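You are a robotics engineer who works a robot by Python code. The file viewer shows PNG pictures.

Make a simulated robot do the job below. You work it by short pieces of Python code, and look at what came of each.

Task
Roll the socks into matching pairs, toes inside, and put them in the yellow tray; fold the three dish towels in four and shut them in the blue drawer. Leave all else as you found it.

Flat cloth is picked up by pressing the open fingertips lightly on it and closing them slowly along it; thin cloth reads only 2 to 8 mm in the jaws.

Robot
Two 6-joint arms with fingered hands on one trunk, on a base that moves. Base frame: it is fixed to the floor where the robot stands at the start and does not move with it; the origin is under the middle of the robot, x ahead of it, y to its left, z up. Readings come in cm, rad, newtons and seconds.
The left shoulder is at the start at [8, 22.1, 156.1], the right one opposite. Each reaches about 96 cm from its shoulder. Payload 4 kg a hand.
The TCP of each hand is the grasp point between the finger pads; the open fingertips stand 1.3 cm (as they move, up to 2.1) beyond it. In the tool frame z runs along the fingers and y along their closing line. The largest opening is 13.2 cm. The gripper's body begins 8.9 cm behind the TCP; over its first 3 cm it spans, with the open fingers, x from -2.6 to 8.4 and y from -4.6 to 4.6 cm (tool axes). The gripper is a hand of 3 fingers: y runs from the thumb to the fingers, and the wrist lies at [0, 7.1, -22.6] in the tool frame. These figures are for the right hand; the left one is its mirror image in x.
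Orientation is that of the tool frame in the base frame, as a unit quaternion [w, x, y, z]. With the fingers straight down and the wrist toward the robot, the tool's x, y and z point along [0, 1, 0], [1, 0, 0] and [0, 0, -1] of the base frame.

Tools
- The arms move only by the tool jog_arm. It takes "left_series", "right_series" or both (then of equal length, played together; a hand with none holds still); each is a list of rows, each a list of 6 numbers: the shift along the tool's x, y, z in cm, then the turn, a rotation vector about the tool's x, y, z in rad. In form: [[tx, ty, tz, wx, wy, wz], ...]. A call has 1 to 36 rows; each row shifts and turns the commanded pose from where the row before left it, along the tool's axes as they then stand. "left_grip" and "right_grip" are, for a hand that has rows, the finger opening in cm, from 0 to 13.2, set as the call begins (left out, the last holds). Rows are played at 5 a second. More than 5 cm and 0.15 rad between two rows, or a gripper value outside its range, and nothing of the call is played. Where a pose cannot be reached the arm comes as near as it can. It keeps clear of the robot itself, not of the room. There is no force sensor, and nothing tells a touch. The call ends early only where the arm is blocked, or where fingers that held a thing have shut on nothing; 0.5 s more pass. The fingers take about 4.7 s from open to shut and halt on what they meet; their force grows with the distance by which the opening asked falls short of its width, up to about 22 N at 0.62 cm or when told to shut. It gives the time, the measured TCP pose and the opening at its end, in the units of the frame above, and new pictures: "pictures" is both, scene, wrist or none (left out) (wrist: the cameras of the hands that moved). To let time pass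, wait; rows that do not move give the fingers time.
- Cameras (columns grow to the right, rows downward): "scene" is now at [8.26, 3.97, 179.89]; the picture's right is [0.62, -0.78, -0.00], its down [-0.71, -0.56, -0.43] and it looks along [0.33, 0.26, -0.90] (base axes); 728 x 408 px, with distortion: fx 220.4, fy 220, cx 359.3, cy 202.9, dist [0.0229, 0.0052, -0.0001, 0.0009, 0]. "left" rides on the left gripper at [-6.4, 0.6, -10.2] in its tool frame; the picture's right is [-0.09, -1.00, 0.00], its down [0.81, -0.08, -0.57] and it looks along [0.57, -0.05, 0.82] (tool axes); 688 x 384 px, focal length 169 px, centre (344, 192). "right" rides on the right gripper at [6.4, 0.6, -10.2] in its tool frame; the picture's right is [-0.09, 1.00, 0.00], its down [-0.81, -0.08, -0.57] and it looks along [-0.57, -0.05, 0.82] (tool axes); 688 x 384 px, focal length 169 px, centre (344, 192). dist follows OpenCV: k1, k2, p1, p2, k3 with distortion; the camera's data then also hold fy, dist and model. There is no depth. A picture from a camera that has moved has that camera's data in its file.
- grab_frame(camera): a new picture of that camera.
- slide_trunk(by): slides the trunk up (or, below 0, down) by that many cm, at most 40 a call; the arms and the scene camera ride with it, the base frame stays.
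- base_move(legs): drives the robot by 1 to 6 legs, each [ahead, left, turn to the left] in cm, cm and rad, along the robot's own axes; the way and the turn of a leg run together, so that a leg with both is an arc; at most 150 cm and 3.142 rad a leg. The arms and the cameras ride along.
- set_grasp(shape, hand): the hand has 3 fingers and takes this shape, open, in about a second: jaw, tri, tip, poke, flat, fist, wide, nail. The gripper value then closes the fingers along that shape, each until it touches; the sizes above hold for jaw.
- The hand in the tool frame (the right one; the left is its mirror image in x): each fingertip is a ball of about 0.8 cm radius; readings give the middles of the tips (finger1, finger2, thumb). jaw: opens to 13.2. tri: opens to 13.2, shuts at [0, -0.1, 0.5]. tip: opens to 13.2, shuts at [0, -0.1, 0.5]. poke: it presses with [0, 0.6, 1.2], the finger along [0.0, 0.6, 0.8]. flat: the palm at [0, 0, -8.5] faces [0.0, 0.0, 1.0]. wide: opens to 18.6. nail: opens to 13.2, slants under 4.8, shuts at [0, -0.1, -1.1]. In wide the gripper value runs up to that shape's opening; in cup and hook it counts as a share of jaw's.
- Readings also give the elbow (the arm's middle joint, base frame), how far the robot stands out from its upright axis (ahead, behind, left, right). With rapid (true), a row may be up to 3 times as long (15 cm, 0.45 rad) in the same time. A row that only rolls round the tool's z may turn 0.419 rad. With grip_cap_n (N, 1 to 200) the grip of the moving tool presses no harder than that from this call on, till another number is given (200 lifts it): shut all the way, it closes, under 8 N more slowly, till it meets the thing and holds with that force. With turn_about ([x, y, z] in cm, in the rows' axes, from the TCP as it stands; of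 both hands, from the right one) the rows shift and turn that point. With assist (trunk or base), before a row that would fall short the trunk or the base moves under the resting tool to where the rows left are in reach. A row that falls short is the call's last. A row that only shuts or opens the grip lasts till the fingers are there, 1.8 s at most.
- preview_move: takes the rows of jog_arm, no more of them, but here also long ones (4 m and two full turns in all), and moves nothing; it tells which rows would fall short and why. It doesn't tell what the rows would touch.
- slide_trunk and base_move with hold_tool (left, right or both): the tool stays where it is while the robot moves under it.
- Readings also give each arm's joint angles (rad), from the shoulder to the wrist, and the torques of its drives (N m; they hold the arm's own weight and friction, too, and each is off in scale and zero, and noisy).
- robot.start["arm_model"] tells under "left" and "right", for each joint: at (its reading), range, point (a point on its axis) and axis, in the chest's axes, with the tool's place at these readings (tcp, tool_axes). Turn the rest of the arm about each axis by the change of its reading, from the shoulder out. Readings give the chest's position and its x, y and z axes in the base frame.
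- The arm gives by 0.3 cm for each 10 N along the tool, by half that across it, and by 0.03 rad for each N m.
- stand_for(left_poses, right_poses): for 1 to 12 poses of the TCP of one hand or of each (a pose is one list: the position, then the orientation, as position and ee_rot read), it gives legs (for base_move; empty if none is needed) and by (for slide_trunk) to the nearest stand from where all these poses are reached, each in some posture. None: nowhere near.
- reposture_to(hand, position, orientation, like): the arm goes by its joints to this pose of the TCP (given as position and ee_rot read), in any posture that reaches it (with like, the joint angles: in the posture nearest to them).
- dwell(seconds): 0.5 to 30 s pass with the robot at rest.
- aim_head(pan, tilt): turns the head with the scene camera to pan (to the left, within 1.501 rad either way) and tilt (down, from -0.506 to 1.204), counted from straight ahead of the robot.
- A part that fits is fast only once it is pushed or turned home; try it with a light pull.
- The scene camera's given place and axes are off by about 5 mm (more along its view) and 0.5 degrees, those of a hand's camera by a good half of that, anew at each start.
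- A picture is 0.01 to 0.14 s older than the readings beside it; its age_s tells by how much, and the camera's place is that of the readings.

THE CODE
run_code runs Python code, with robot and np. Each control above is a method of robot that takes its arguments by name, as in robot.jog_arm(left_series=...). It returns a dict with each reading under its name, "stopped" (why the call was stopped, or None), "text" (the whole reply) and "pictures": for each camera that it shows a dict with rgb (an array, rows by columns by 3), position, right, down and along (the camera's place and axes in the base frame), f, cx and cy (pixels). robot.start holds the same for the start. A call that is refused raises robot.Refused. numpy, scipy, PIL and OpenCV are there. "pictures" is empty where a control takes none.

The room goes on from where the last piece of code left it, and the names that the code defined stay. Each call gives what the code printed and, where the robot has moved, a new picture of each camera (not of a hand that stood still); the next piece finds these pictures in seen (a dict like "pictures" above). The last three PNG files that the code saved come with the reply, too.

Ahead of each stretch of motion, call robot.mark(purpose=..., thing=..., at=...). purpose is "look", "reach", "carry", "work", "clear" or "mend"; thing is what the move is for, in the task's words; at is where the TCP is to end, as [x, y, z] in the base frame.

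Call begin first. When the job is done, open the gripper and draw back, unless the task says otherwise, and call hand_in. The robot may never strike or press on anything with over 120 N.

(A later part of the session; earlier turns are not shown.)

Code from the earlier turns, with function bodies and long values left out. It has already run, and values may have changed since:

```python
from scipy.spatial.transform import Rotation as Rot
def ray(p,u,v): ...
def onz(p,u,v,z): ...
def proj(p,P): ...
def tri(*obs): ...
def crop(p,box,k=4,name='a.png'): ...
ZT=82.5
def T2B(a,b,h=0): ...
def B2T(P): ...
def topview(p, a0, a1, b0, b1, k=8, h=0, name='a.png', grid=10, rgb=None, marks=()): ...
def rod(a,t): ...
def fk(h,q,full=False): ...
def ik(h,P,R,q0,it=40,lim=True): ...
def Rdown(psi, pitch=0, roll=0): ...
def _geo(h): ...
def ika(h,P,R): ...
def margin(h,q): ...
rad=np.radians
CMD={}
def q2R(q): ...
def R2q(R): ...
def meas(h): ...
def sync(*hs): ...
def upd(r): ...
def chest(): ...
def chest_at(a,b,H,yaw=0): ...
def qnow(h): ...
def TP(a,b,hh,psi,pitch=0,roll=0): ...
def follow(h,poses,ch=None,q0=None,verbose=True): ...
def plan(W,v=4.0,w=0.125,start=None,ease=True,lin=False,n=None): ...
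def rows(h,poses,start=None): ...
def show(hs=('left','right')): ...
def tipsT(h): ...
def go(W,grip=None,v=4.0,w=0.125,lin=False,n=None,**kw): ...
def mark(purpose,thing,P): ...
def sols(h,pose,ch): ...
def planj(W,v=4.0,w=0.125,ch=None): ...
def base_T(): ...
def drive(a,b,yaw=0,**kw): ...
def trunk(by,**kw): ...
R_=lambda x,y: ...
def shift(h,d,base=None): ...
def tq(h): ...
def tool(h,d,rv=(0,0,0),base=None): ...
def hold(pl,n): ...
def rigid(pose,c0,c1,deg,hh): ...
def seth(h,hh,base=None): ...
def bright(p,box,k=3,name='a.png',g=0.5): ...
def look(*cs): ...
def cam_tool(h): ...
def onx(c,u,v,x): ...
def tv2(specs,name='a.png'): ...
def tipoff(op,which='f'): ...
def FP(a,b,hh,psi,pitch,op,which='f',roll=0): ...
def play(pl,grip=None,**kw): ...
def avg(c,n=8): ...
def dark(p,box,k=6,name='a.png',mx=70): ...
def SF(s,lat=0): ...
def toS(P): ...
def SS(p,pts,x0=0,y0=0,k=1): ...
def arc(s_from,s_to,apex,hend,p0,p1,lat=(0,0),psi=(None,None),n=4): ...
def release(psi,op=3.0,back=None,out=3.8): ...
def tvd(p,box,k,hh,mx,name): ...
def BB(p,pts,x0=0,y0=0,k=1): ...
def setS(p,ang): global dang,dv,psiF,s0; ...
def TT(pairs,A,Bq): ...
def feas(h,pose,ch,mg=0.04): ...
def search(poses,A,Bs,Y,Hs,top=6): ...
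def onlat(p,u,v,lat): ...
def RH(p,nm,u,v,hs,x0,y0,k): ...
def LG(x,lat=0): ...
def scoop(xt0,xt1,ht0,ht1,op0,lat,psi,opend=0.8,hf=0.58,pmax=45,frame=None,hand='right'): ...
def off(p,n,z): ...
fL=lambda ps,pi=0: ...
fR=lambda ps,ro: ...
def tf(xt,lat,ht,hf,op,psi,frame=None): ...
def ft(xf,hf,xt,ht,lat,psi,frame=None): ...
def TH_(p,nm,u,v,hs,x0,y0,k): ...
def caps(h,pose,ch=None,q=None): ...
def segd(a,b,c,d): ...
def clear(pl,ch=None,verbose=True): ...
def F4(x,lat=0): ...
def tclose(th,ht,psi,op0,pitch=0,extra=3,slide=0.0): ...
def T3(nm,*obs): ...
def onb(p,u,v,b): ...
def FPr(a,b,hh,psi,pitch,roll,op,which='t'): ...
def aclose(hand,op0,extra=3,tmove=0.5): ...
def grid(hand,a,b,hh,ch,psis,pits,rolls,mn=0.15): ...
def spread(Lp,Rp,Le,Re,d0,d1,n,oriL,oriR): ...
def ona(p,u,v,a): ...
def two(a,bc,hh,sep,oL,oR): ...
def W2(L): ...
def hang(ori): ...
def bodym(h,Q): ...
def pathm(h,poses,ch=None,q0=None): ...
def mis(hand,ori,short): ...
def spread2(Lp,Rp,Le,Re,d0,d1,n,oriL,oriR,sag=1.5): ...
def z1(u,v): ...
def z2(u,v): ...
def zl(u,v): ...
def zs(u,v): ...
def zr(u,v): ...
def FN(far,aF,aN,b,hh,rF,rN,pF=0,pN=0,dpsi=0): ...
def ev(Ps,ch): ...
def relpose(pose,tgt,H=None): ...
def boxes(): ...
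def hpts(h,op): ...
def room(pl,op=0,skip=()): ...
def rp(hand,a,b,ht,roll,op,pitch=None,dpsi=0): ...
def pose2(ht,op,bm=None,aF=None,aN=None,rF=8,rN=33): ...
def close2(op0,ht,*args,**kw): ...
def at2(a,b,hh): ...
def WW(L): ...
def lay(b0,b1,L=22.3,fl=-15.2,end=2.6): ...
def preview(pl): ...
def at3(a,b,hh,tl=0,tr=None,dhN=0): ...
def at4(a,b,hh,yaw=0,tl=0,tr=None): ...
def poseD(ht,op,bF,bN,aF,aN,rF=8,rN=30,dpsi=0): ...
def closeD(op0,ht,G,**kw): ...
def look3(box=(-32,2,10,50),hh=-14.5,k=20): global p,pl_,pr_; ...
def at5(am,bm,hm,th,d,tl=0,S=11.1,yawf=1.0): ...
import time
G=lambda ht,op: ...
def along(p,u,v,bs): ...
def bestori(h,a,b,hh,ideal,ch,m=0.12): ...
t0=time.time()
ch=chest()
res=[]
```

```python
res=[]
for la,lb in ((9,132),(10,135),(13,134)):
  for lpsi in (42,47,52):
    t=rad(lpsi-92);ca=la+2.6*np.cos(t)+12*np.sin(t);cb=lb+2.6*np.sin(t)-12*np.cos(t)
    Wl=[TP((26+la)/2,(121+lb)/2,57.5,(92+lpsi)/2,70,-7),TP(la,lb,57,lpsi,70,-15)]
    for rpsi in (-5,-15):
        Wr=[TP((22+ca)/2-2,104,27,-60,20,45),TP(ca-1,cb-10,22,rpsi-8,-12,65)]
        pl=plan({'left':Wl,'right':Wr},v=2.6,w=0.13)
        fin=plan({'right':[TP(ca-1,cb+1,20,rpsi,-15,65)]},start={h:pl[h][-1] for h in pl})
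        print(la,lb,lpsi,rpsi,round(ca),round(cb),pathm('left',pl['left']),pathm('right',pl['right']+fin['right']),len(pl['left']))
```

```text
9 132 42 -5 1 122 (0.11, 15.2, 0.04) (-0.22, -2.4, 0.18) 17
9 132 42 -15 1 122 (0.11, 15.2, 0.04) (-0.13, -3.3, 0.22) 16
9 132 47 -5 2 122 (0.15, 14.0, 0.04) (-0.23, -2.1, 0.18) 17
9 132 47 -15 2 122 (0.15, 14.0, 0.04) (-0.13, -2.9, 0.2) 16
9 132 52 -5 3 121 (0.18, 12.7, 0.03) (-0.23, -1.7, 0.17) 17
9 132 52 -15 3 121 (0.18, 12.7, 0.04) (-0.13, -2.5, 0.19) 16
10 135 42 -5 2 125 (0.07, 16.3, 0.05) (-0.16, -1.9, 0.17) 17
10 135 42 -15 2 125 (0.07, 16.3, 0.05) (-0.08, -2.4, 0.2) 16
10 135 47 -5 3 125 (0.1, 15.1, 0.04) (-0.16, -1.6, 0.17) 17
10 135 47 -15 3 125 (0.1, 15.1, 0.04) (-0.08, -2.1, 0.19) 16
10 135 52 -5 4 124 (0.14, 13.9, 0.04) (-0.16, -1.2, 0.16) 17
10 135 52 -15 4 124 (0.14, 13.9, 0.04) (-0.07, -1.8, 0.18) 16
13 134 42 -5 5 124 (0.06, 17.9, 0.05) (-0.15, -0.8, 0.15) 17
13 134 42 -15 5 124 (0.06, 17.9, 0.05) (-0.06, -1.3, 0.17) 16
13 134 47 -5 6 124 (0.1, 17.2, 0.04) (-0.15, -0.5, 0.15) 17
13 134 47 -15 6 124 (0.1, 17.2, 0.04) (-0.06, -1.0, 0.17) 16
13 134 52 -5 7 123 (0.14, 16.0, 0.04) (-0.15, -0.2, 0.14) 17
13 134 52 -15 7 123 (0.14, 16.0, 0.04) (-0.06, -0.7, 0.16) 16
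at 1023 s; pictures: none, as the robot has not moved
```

```python
res=[]
def okp(h,P,m=0.06):
    if feas(h,P,ch)<m: return False
    x=pathm(h,[P]);return x[0]>m and x[1]>0.8
for a in (12,18,24,30,36):
  for b in (124,132,140,147):
    bl=None
    for psi in range(20,90,5):
        for pit,ro in ((70,-15),(80,-15),(70,-30),(85,-30),(85,0)):
            if okp('left',TP(a,b,57,psi,pit,ro)): bl=(psi,pit,ro);break
        if bl:break
    if not bl: continue
    Rl=TP(0,0,0,*bl)[1]@TP(0,0,0,92,70)[1].T;t=np.arctan2(Rl[1,0]-Rl[0,1],Rl[0,0]+Rl[1,1])
    ca=a+2.6*np.cos(t)+12*np.sin(t);cb=b+2.6*np.sin(t)-12*np.cos(t);br=None
    for psi in range(25,-50,-5):
        for ro in (75,60):
            if okp('right',TP(ca,cb-1,20,psi,0,ro)) and okp('right',TP(ca,cb-6,21,psi-8,0,ro)): br=(psi,0,ro);break
        if br:break
    if br: res.append((round(br[0]-np.degrees(t)),a,b,bl,round(np.degrees(t)),round(ca),round(cb),br))
for x in sorted(res,reverse=True)[:10]:print(x)
```

```text
(32, 12, 140, (25, 85, -30), -37, 7, 129, (-5, 0, 75))
(27, 18, 140, (30, 85, -30), -32, 14, 128, (-5, 0, 75))
(27, 12, 147, (40, 85, -30), -22, 10, 135, (5, 0, 75))
(22, 18, 132, (20, 85, -30), -42, 12, 121, (-20, 0, 75))
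(22, 12, 132, (20, 85, -30), -42, 6, 121, (-20, 0, 75))
(17, 24, 147, (45, 85, -30), -17, 23, 135, (0, 0, 75))
(17, 18, 147, (45, 85, -30), -17, 17, 135, (0, 0, 75))
(12, 24, 140, (40, 85, -30), -22, 22, 128, (-10, 0, 75))
(12, 24, 132, (30, 85, -30), -32, 20, 120, (-20, 0, 75))
(7, 36, 132, (40, 85, -30), -22, 34, 120, (-15, 0, 60))
at 1023 s; pictures: none, as the robot has not moved
```

```python
Wl=[TP(19,131,57.5,60,78,-14),TP(12,140,57,26,85,-30)]
for mid in [TP(14,106,27,-65,25,45),TP(14,108,27,-70,30,40),TP(15,108,26,-60,20,50)]:
  for end in [TP(6,120,21.5,-20,0,75),TP(6,121,21.5,-16,0,75)]:
    pl=plan({'left':Wl,'right':[mid,end]},v=2.4,w=0.13)
    print(pathm('left',pl['left']),pathm('right',pl['right']),len(pl['left']))
print(preview(pl));clear(pl)
```

```text
(0.09, 16.1, 0.07) (0.06, 0.0, 0.15) 15
(0.09, 16.1, 0.08) (0.04, 0.1, 0.15) 15
(0.09, 16.1, 0.09) (0.12, 0.5, 0.15) 15
(0.09, 16.1, 0.09) (0.09, 0.6, 0.15) 15
(0.09, 16.1, 0.06) (0.11, 0.8, 0.15) 15
(0.09, 16.1, 0.06) (0.08, 0.8, 0.13) 16
True
clearance (np.float64(25.0), 15, 'upper', 'fing')
at 1023 s; pictures: scene
```

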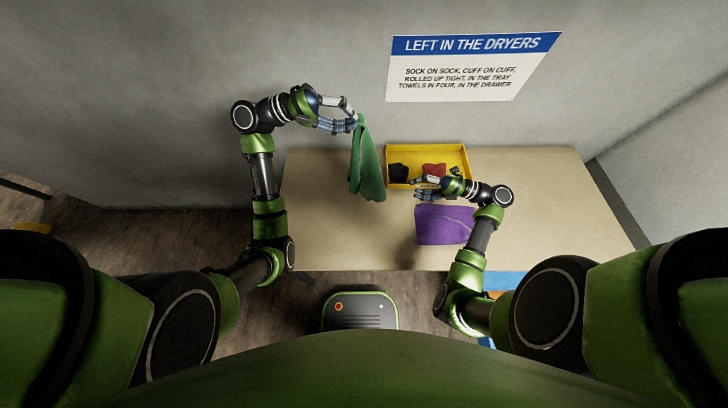

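```python
pl=plan({'left':Wl,'right':[TP(15,108,26,-60,20,50),TP(6,120.5,21.5,-17,0,75)]},v=1.9,w=0.11)
mark('mend','green dish towel',TP(7,129,20.5,-5,0,75))
r=play(pl,grip={'right':5})
upd(robot.dwell(seconds=2.5))
pl_=avg('left',3);pr=avg('right',3);ps=avg('scene',5)
bright(pr,(150,0,550,280),3,'a.png',0.45);bright(ps,(250,130,370,270),8,'b.png',0.55);bright(pl_,(0,0,400,384),2,'c.png',0.6)
```

```text
left T [ 12.04 140.01  57.04] err [0.04 0.   0.04] rot 0.004 open 0.0 tips h [56.56 56.47 57.73]
right T [  5.99 120.59  21.54] err [-0.    0.1   0.04] rot 0.003 open 4.89 tips h [22.51 20.2  21.42]
at 1031 s; pictures: scene, right, left, a.png, b.png, c.png
```

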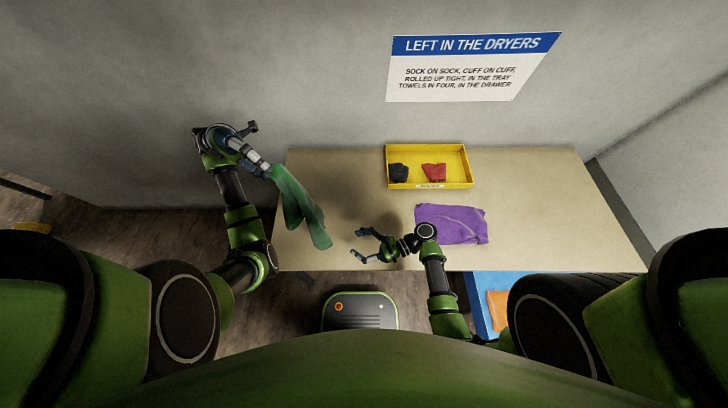

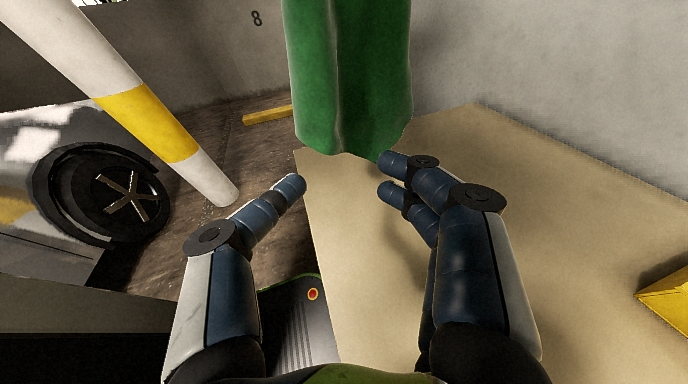

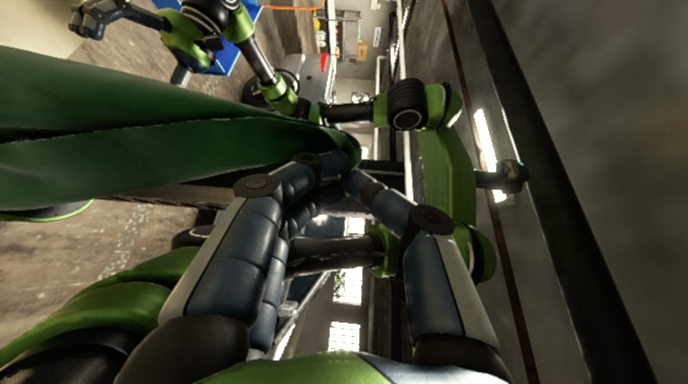

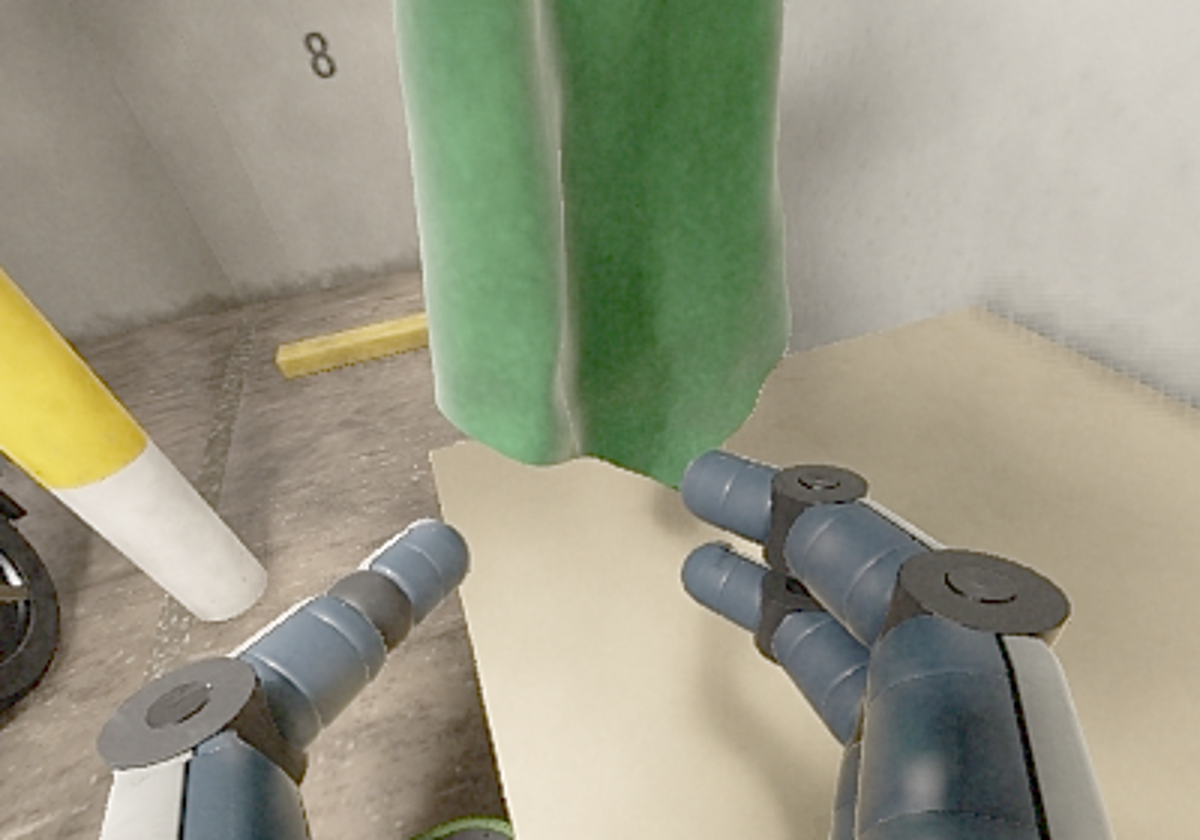

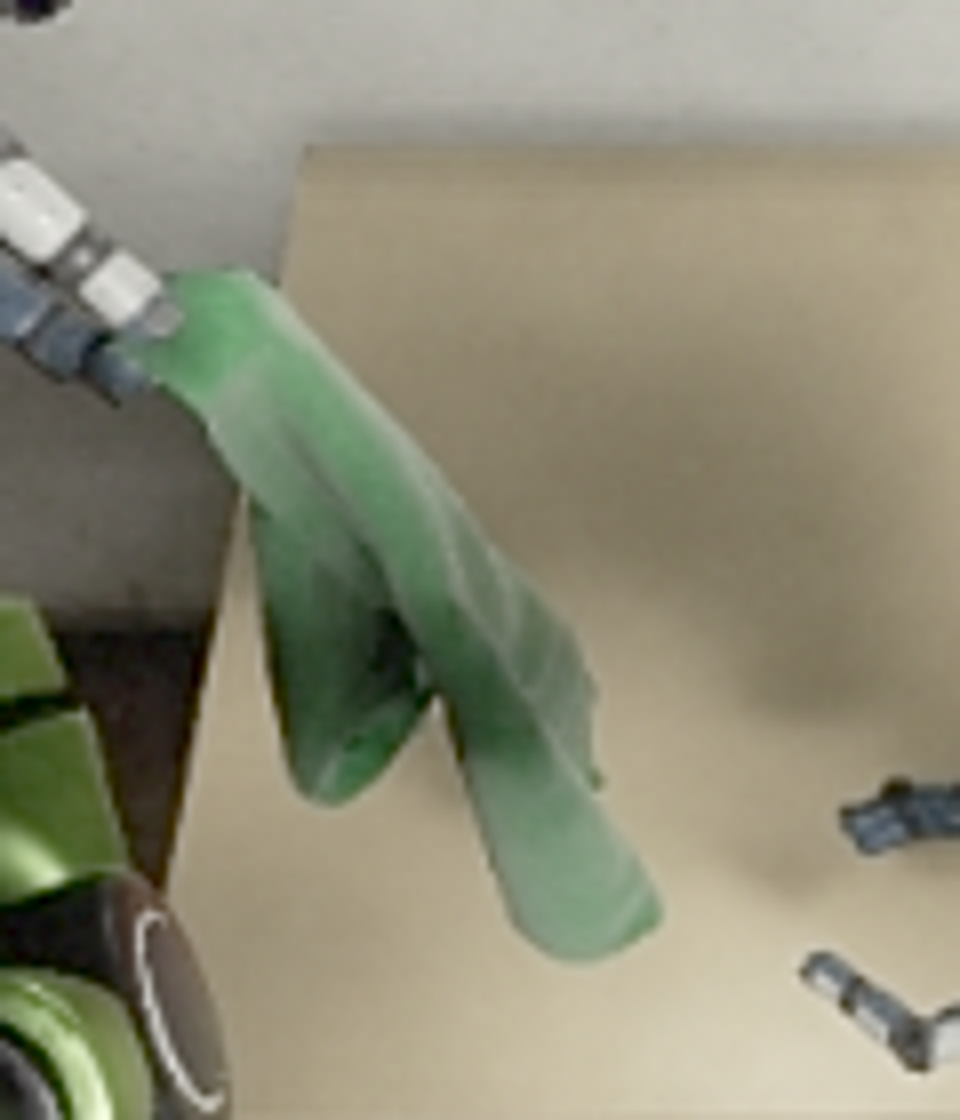

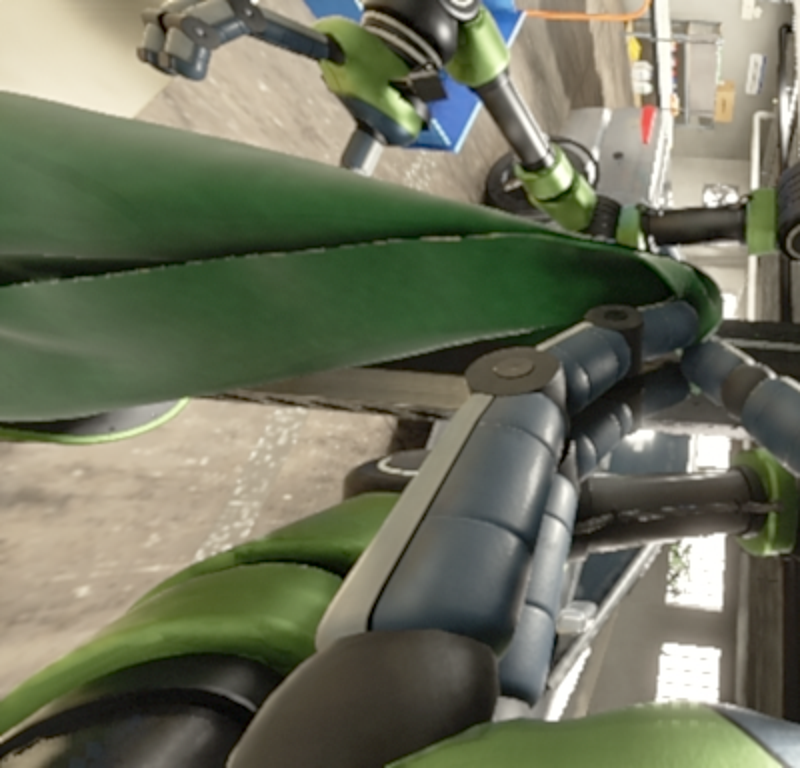

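```python
pr=avg('right',8);ps=avg('scene',12)
bright(pr,(280,60,400,180),9,'a.png',0.5);bright(ps,(300,205,345,258),20,'b.png',0.55)
for nm,u,v in [('corner',583,455),('bot',540,465),('left',440,408),('edge mid',562,200),('edge top',548,20)]:
    print(nm,[onb(pr,150+u/3,v/3,b) for b in (126,128,130,132,134)])
for nm,u,v in [('hook',660,915),('bot',585,962),('leftb',505,910),('edge',620,835),('edge2',555,740)]:
    print(nm,[B2T(onz(ps,250+u/8,130+v/8,ZT+hh)).round(1) for hh in (15,17,19,21,25,30)])
```

```text
corner [array([  7.7, 126. ,  20.1]), array([  8.3, 128. ,  18.6]), array([  8.8, 130. ,  17. ]), array([  9.3, 132. ,  15.5]), array([  9.9, 134. ,  13.9])]
bot [array([  6.3, 126. ,  20.2]), array([  6.6, 128. ,  18.7]), array([  6.9, 130. ,  17.1]), array([  7.2, 132. ,  15.6]), array([  7.5, 134. ,  14.1])]
left [array([  3.8, 126. ,  23. ]), array([  3.8, 128. ,  21.9]), array([  3.7, 130. ,  20.7]), array([  3.6, 132. ,  19.6]), array([  3.6, 134. ,  18.5])]
edge mid [array([  7.9, 126. ,  27.1]), array([  8.4, 128. ,  26.6]), array([  9. , 130. ,  26.1]), array([  9.5, 132. ,  25.6]), array([ 10.1, 134. ,  25.1])]
edge top [array([  8. , 126. ,  29.8]), array([  8.5, 128. ,  29.7]), array([  9.1, 130. ,  29.7]), array([  9.6, 132. ,  29.6]), array([ 10.2, 134. ,  29.5])]
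hook [array([  6.9, 129.5,  15. ]), array([  6.3, 129.2,  17. ]), array([  5.7, 129. ,  19. ]), array([  5.1, 128.8,  21. ]), array([  4. , 128.3,  25. ]), array([  2.5, 127.6,  30. ])]
bot [array([  4.6, 132.9,  15. ]), array([  4.1, 132.6,  17. ]), array([  3.6, 132.3,  19. ]), array([  3. , 131.9,  21. ]), array([  2. , 131.3,  25. ]), array([  0.7, 130.4,  30. ])]
leftb [array([  7.2, 136.9,  15. ]), array([  6.6, 136.5,  17. ]), array([  6. , 136.1,  19. ]), array([  5.4, 135.7,  21. ]), array([  4.2, 134.8,  25. ]), array([  2.7, 133.7,  30. ])]
edge [array([ 10.9, 131.7,  15. ]), array([ 10.2, 131.4,  17. ]), array([  9.5, 131.1,  19. ]), array([  8.9, 130.8,  21. ]), array([  7.5, 130.2,  25. ]), array([  5.8, 129.4,  30. ])]
edge2 [array([ 15.9, 135.2,  15. ]), array([ 15.1, 134.9,  17. ]), array([ 14.3, 134.5,  19. ]), array([ 13.5, 134.1,  21. ]), array([ 11.9, 133.3,  25. ]), array([  9.9, 132.4,  30. ])]
at 1031 s; pictures: a.png, b.png
```

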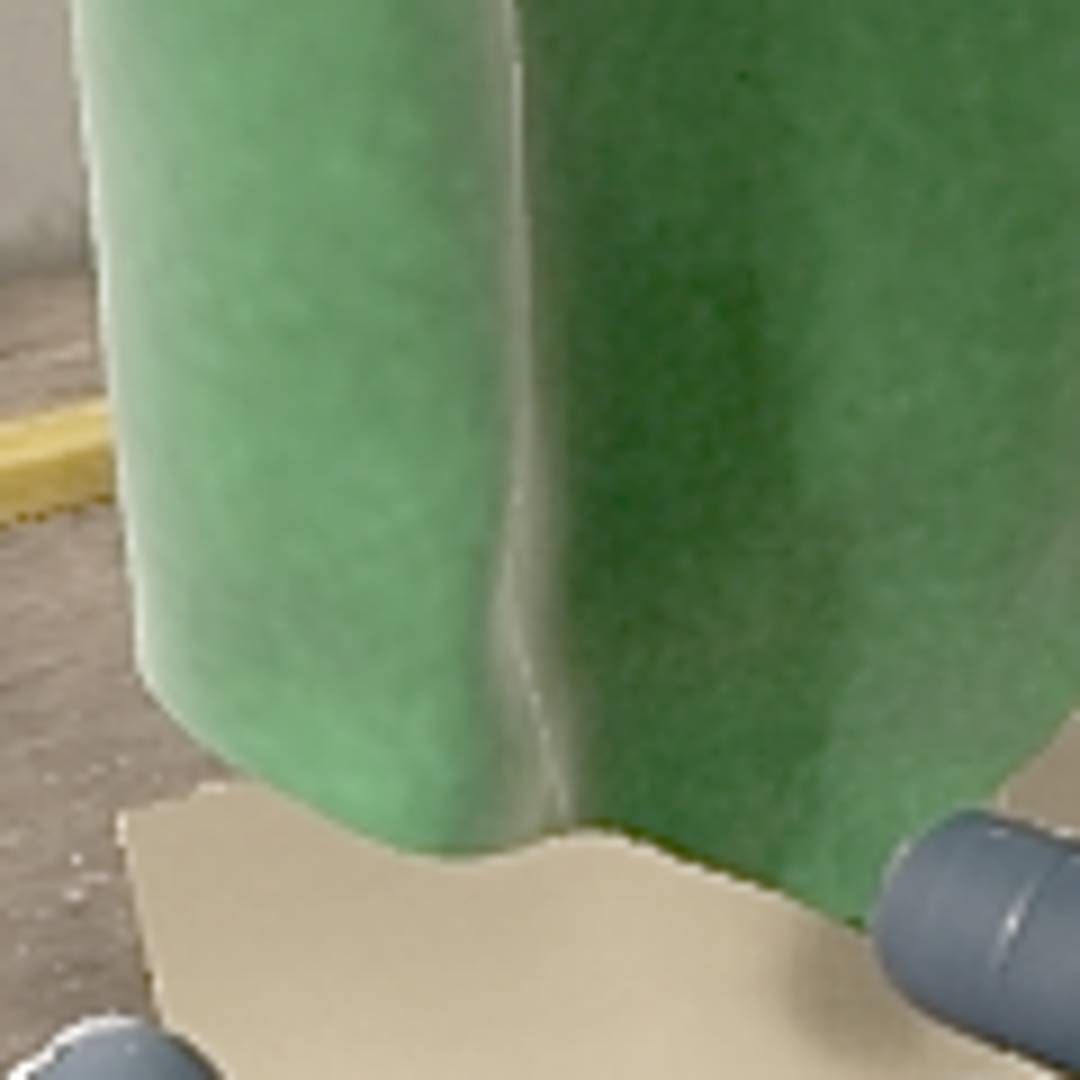

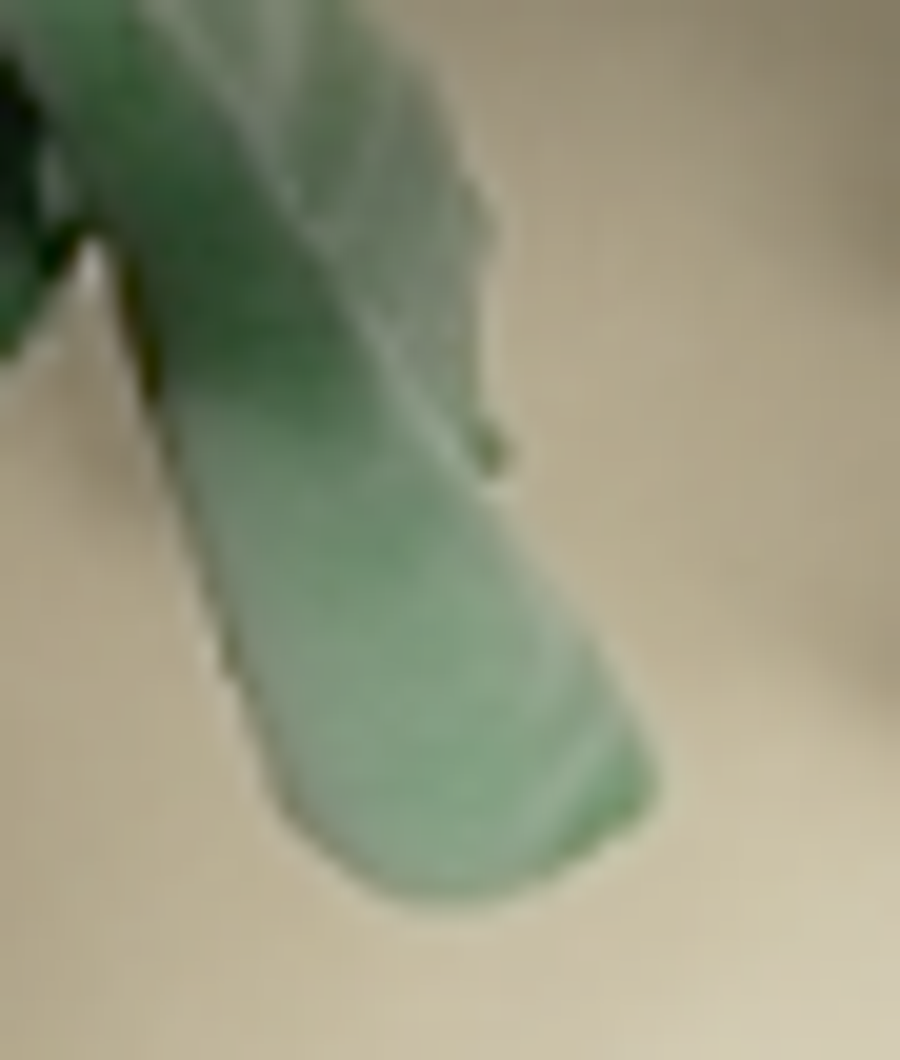

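```python
W=[TP(6.6,126.5,20.2,-9,0,76),TP(7.0,130.4,19.8,-6,0,77)]
pl=plan({'right':W},v=[1.8,1.2]);print(pathm('right',pl['right']))
r=play(pl);print(tipsT('right'))
pr=avg('right',4);ps=avg('scene',8)
bright(pr,(240,60,460,260),5,'a.png',0.5);bright(ps,(300,205,365,270),14,'b.png',0.55)
```

```text
(0.1, 3.2, 0.06)
right T [  7.03 130.57  19.81] err [0.05 0.17 0.01] rot 0.002 open 4.89 tips h [20.82 18.47 19.7 ]
[[ 10.29 131.05  20.82]
 [ 10.29 130.42  18.47]
 [  3.73 131.28  19.7 ]]
at 1034 s; pictures: scene, right, a.png, b.png
```

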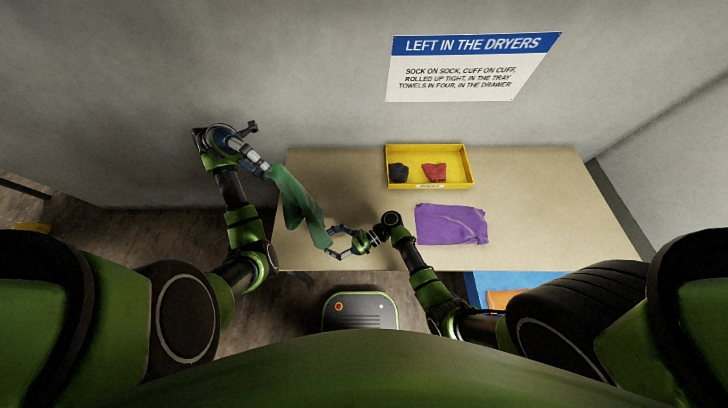

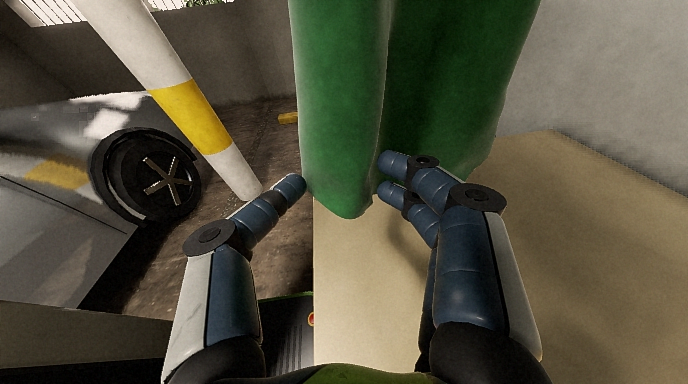

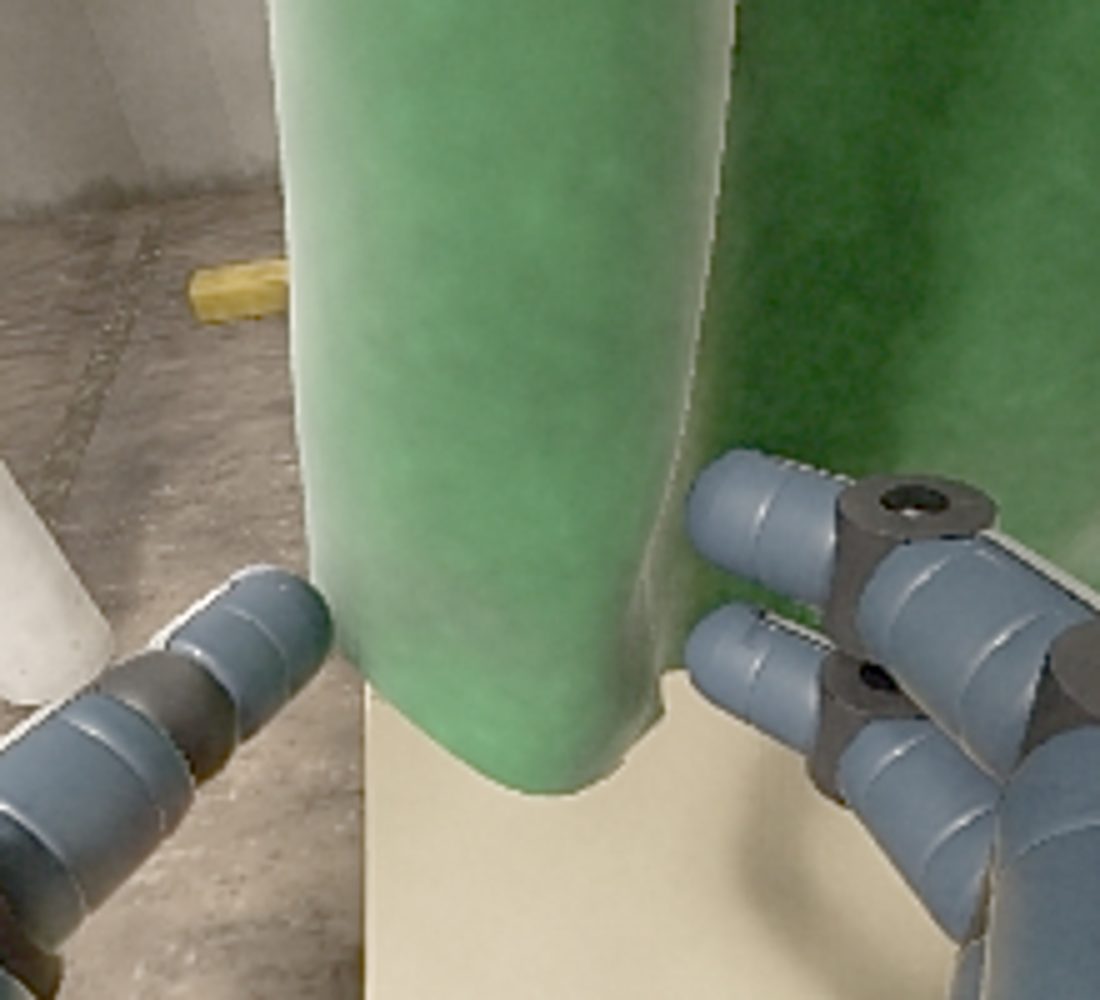

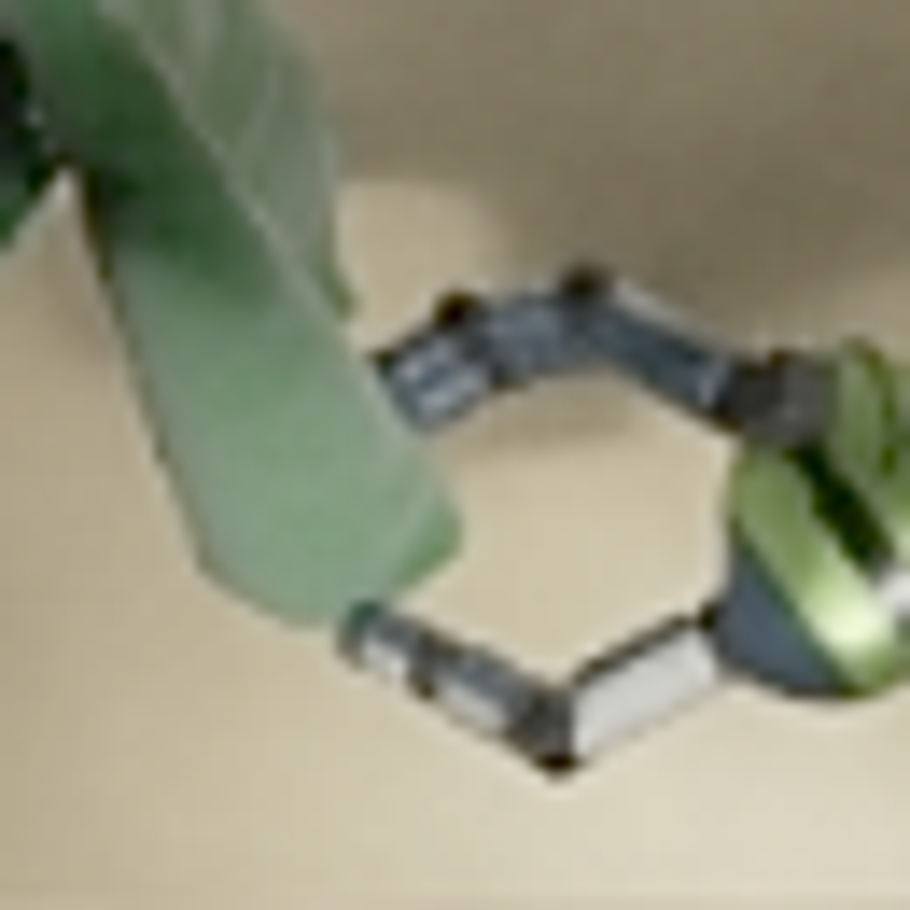

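```python
P=shift('right',[0,-0.25,0])
r=play({'right':[P]*11},grip={'right':0},grip_cap_n=14)
pr=avg('right',3);bright(pr,(240,60,460,260),4,'a.png',0.5)
Lp=B2T(CMD['left'][0]);Rp=B2T(CMD['right'][0]);d0=np.linalg.norm(Lp-Rp);print(d0)
ch=chest()
for a,hh in ((18,34),(22,34),(22,32)):
    print(a,hh,[(o,round(feas('right',TP(a,101,hh,*o),ch),2)) for o in ((-60,-60,20),(-45,-50,30),(-60,-30,40),(-70,-10,40),(-85,8,20),(-45,-60,0),(-30,-70,0))],round(feas('left',TP(a,138,hh,92,10,-20),ch),2))
```

```text
right T [  7.02 130.27  19.83] err [0.03 0.12 0.03] rot 0.002 open 0.0 tips h [20.88 18.42 19.73]
38.80544420567814
18 34 [((-60, -60, 20), 0.19), ((-45, -50, 30), 0.09), ((-60, -30, 40), 0.11), ((-70, -10, 40), 0.16), ((-85, 8, 20), 0.07), ((-45, -60, 0), -0.02), ((-30, -70, 0), 0.23)] 0.15
22 34 [((-60, -60, 20), 0.19), ((-45, -50, 30), 0.18), ((-60, -30, 40), 0.18), ((-70, -10, 40), 0.18), ((-85, 8, 20), 0.09), ((-45, -60, 0), 0.0), ((-30, -70, 0), 0.28)] 0.18
22 32 [((-60, -60, 20), 0.26), ((-45, -50, 30), 0.22), ((-60, -30, 40), 0.24), ((-70, -10, 40), 0.23), ((-85, 8, 20), 0.13), ((-45, -60, 0), 0.06), ((-30, -70, 0), 0.33)] 0.21
at 1038 s; pictures: scene, right, a.png
```

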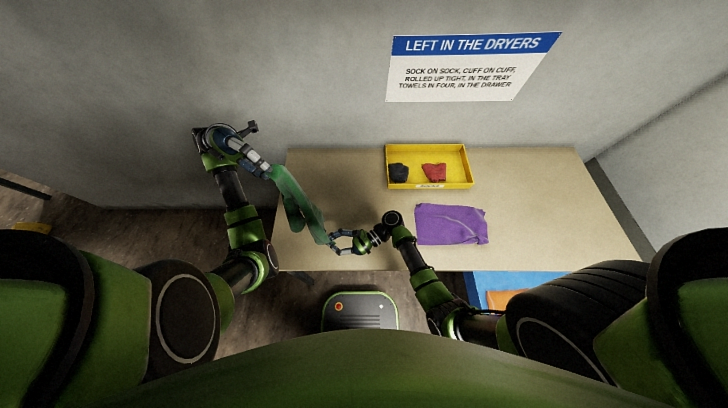

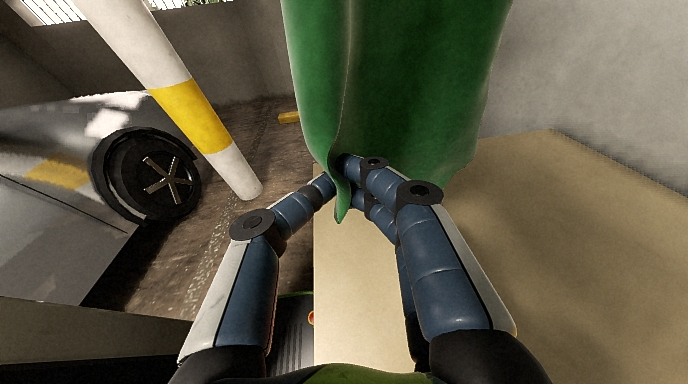

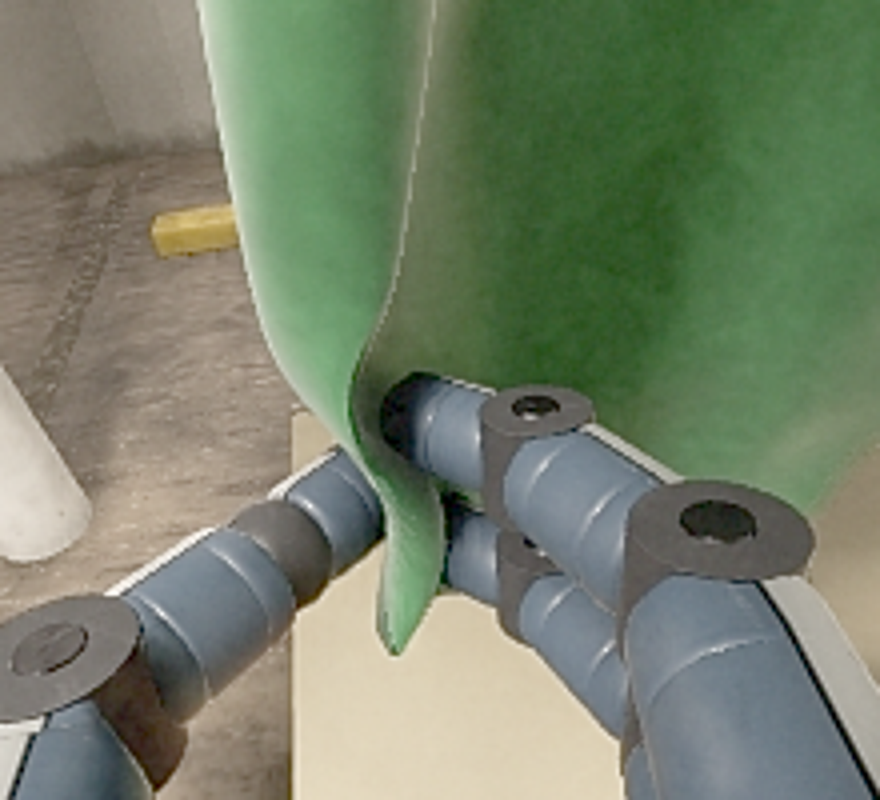

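```python
bc=120.5;sep=37.6
oL=(92,10,-20);oR=(-45,-55,25)
W=spread(Lp,Rp,np.array([18,bc+sep/2,35.]),np.array([18,bc-sep/2,35.]),d0-0.3,sep,6,oL,oR)
for w in zip(W['left'],W['right']): print(B2T(w[0][0]).round(1),B2T(w[1][0]).round(1),round(feas('left',w[0],ch),2),round(feas('right',w[1],ch),2))
pl=plan(W,v=2.6);print(pathm('left',pl['left']),pathm('right',pl['right']));clear(pl);print(preview(pl))
```

```text
[ 13.  139.9  53.3] [  8.5 123.9  19.6] -0.01 0.23
[ 14.  139.8  49.7] [ 10.1 117.1  20.8] -0.08 0.23
[ 15.  139.6  46. ] [ 12.  110.7  23.9] -0.11 0.22
[ 16.  139.5  42.3] [ 14.1 105.9  28. ] -0.11 0.22
[ 17.  139.4  38.7] [ 16.1 103.   32. ] -0.05 0.1
[ 18.  139.3  35. ] [ 18.  101.7  35. ] 0.11 0.09
(-0.12, 3.5, 0.16) (0.08, 2.5, 0.16)
clearance (np.float64(20.9), 0, 'upper', 'fing')
left hand would fall short: row 4, 5, 6, 7, 8, 9, 10, 11, 12 (row 4: joint 5 at its end (1 is at the shoulder); short by 1.4 cm and 0.087 rad; another posture of the arm reaches the last pose; with assist the robot looks for a place from which the rows are in reach)
left fingertips at the last pose, as now bent (base frame): [[87.3, 124.9, 117.4], [85.1, 124.9, 116.6], [86.0, 123.8, 117.3]]
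right fingertips at the last pose, as now bent (base frame): [[82.7, 87.8, 117.9], [81.5, 85.8, 117.4], [81.5, 87.4, 116.6]]
False
at 1039 s; pictures: scene
```

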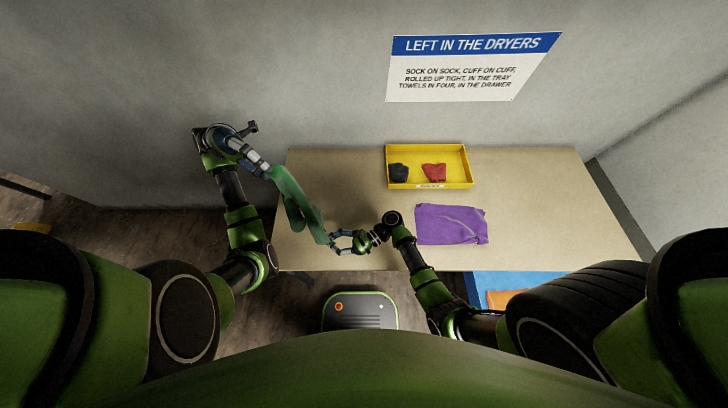

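```python
ols=[(48,76,-22),(66,66,-18),(80,52,-18),(88,38,-20),(92,24,-21),(92,14,-22)]
W['left']=[(w[0],TP(0,0,0,*o)[1]) for w,o in zip(W['left'],ols)]
print([round(feas('left',w,ch),2) for w in W['left']])
pl=plan(W,v=2.6,w=0.12);print(pathm('left',pl['left']),pathm('right',pl['right']))
mark('mend','green dish towel',W['left'][-1])
r=play(pl)
upd(robot.dwell(seconds=1.0))
pr=avg('right',2);ps=avg('scene',4);pl_=avg('left',2)
bright(ps,(270,140,440,270),7,'b.png',0.55)
```

```text
[0.04, 0.04, 0.06, 0.09, 0.11, 0.15]
(0.04, 3.2, 0.14) (0.08, 2.5, 0.14)
left T [ 17.97 139.27  35.03] err [-0.03 -0.03  0.03] rot 0.004 open 0.0 tips h [34.88 34.01 34.95]
right T [ 18.01 101.71  35.05] err [0.01 0.01 0.05] rot 0.004 open 0.0 tips h [35.36 34.83 34.14]
at 1044 s; pictures: scene, right, left, b.png
```

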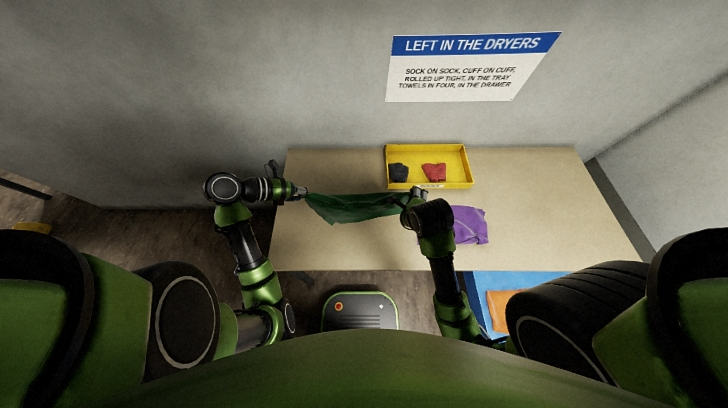

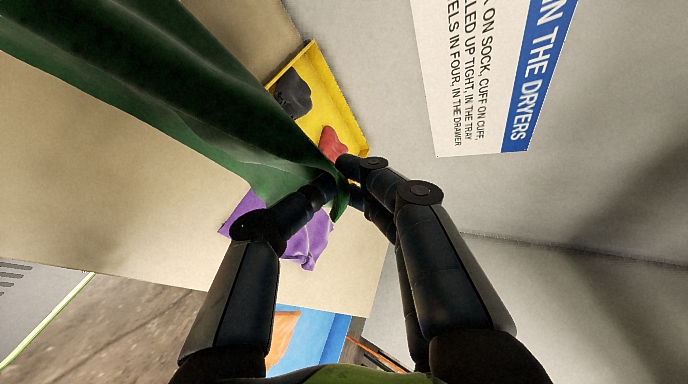

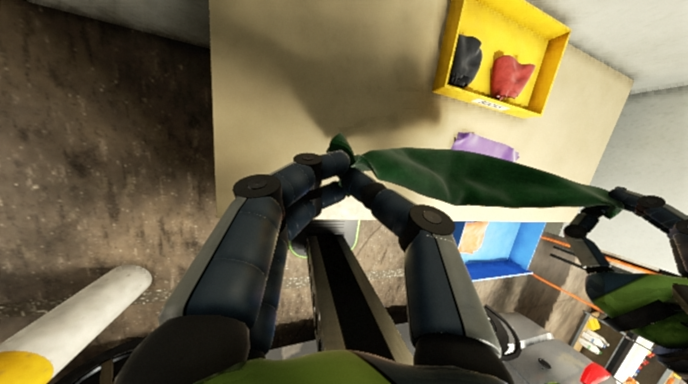

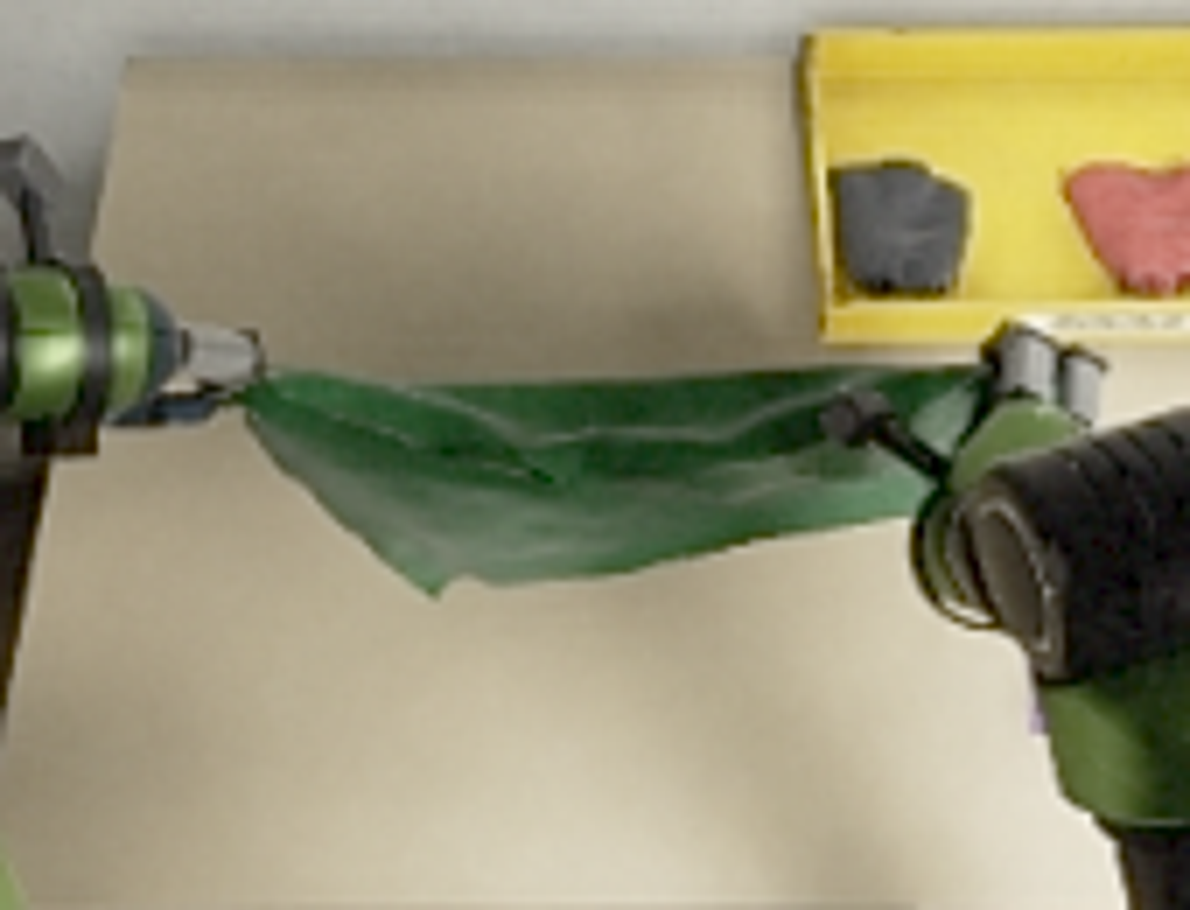

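```python
pr=avg('right',6);ps=avg('scene',10);pl_=avg('left',6)
for nm,u,v in [('botL',437,597),('bot mid',620,575),('bot R',910,515),('topsil',560,383),('white',550,440),('crease',555,483)]:
    print(nm,[B2T(onz(ps,270+u/7,140+v/7,ZT+hh)).round(1) for hh in (1,4,25,29,32)])
bright(pl_,(310,110,660,250),4,'a.png',0.45);bright(pr,(0,0,400,240),3,'c.png',0.4);bright(ps,(295,180,425,235),11,'b.png',0.45)
```

```text
botL [array([ 20.1, 131.7,   1. ]), array([ 18.9, 131.3,   4. ]), array([ 10.8, 128.6,  25. ]), array([  9.2, 128.1,  29. ]), array([  8.1, 127.7,  32. ])]
bot mid [array([ 21.6, 119.5,   1. ]), array([ 20.4, 119.5,   4. ]), array([ 12. , 119.4,  25. ]), array([ 10.3, 119.4,  29. ]), array([  9.1, 119.4,  32. ])]
bot R [array([26. , 99.6,  1. ]), array([ 24.7, 100.2,   4. ]), array([ 15.3, 104.5,  25. ]), array([ 13.5, 105.3,  29. ]), array([ 12.1, 105.9,  32. ])]
topsil [array([ 36.5, 123.8,   1. ]), array([ 34.8, 123.6,   4. ]), array([ 23.1, 122.7,  25. ]), array([ 20.9, 122.5,  29. ]), array([ 19.2, 122.3,  32. ])]
white [array([ 31.9, 124.4,   1. ]), array([ 30.3, 124.3,   4. ]), array([ 19.6, 123.1,  25. ]), array([ 17.6, 122.9,  29. ]), array([ 16.1, 122.8,  32. ])]
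crease [array([ 28.5, 124. ,   1. ]), array([ 27.1, 123.9,   4. ]), array([ 17.1, 122.8,  25. ]), array([ 15.2, 122.6,  29. ]), array([ 13.8, 122.5,  32. ])]
at 1044 s; pictures: a.png, c.png, b.png
```

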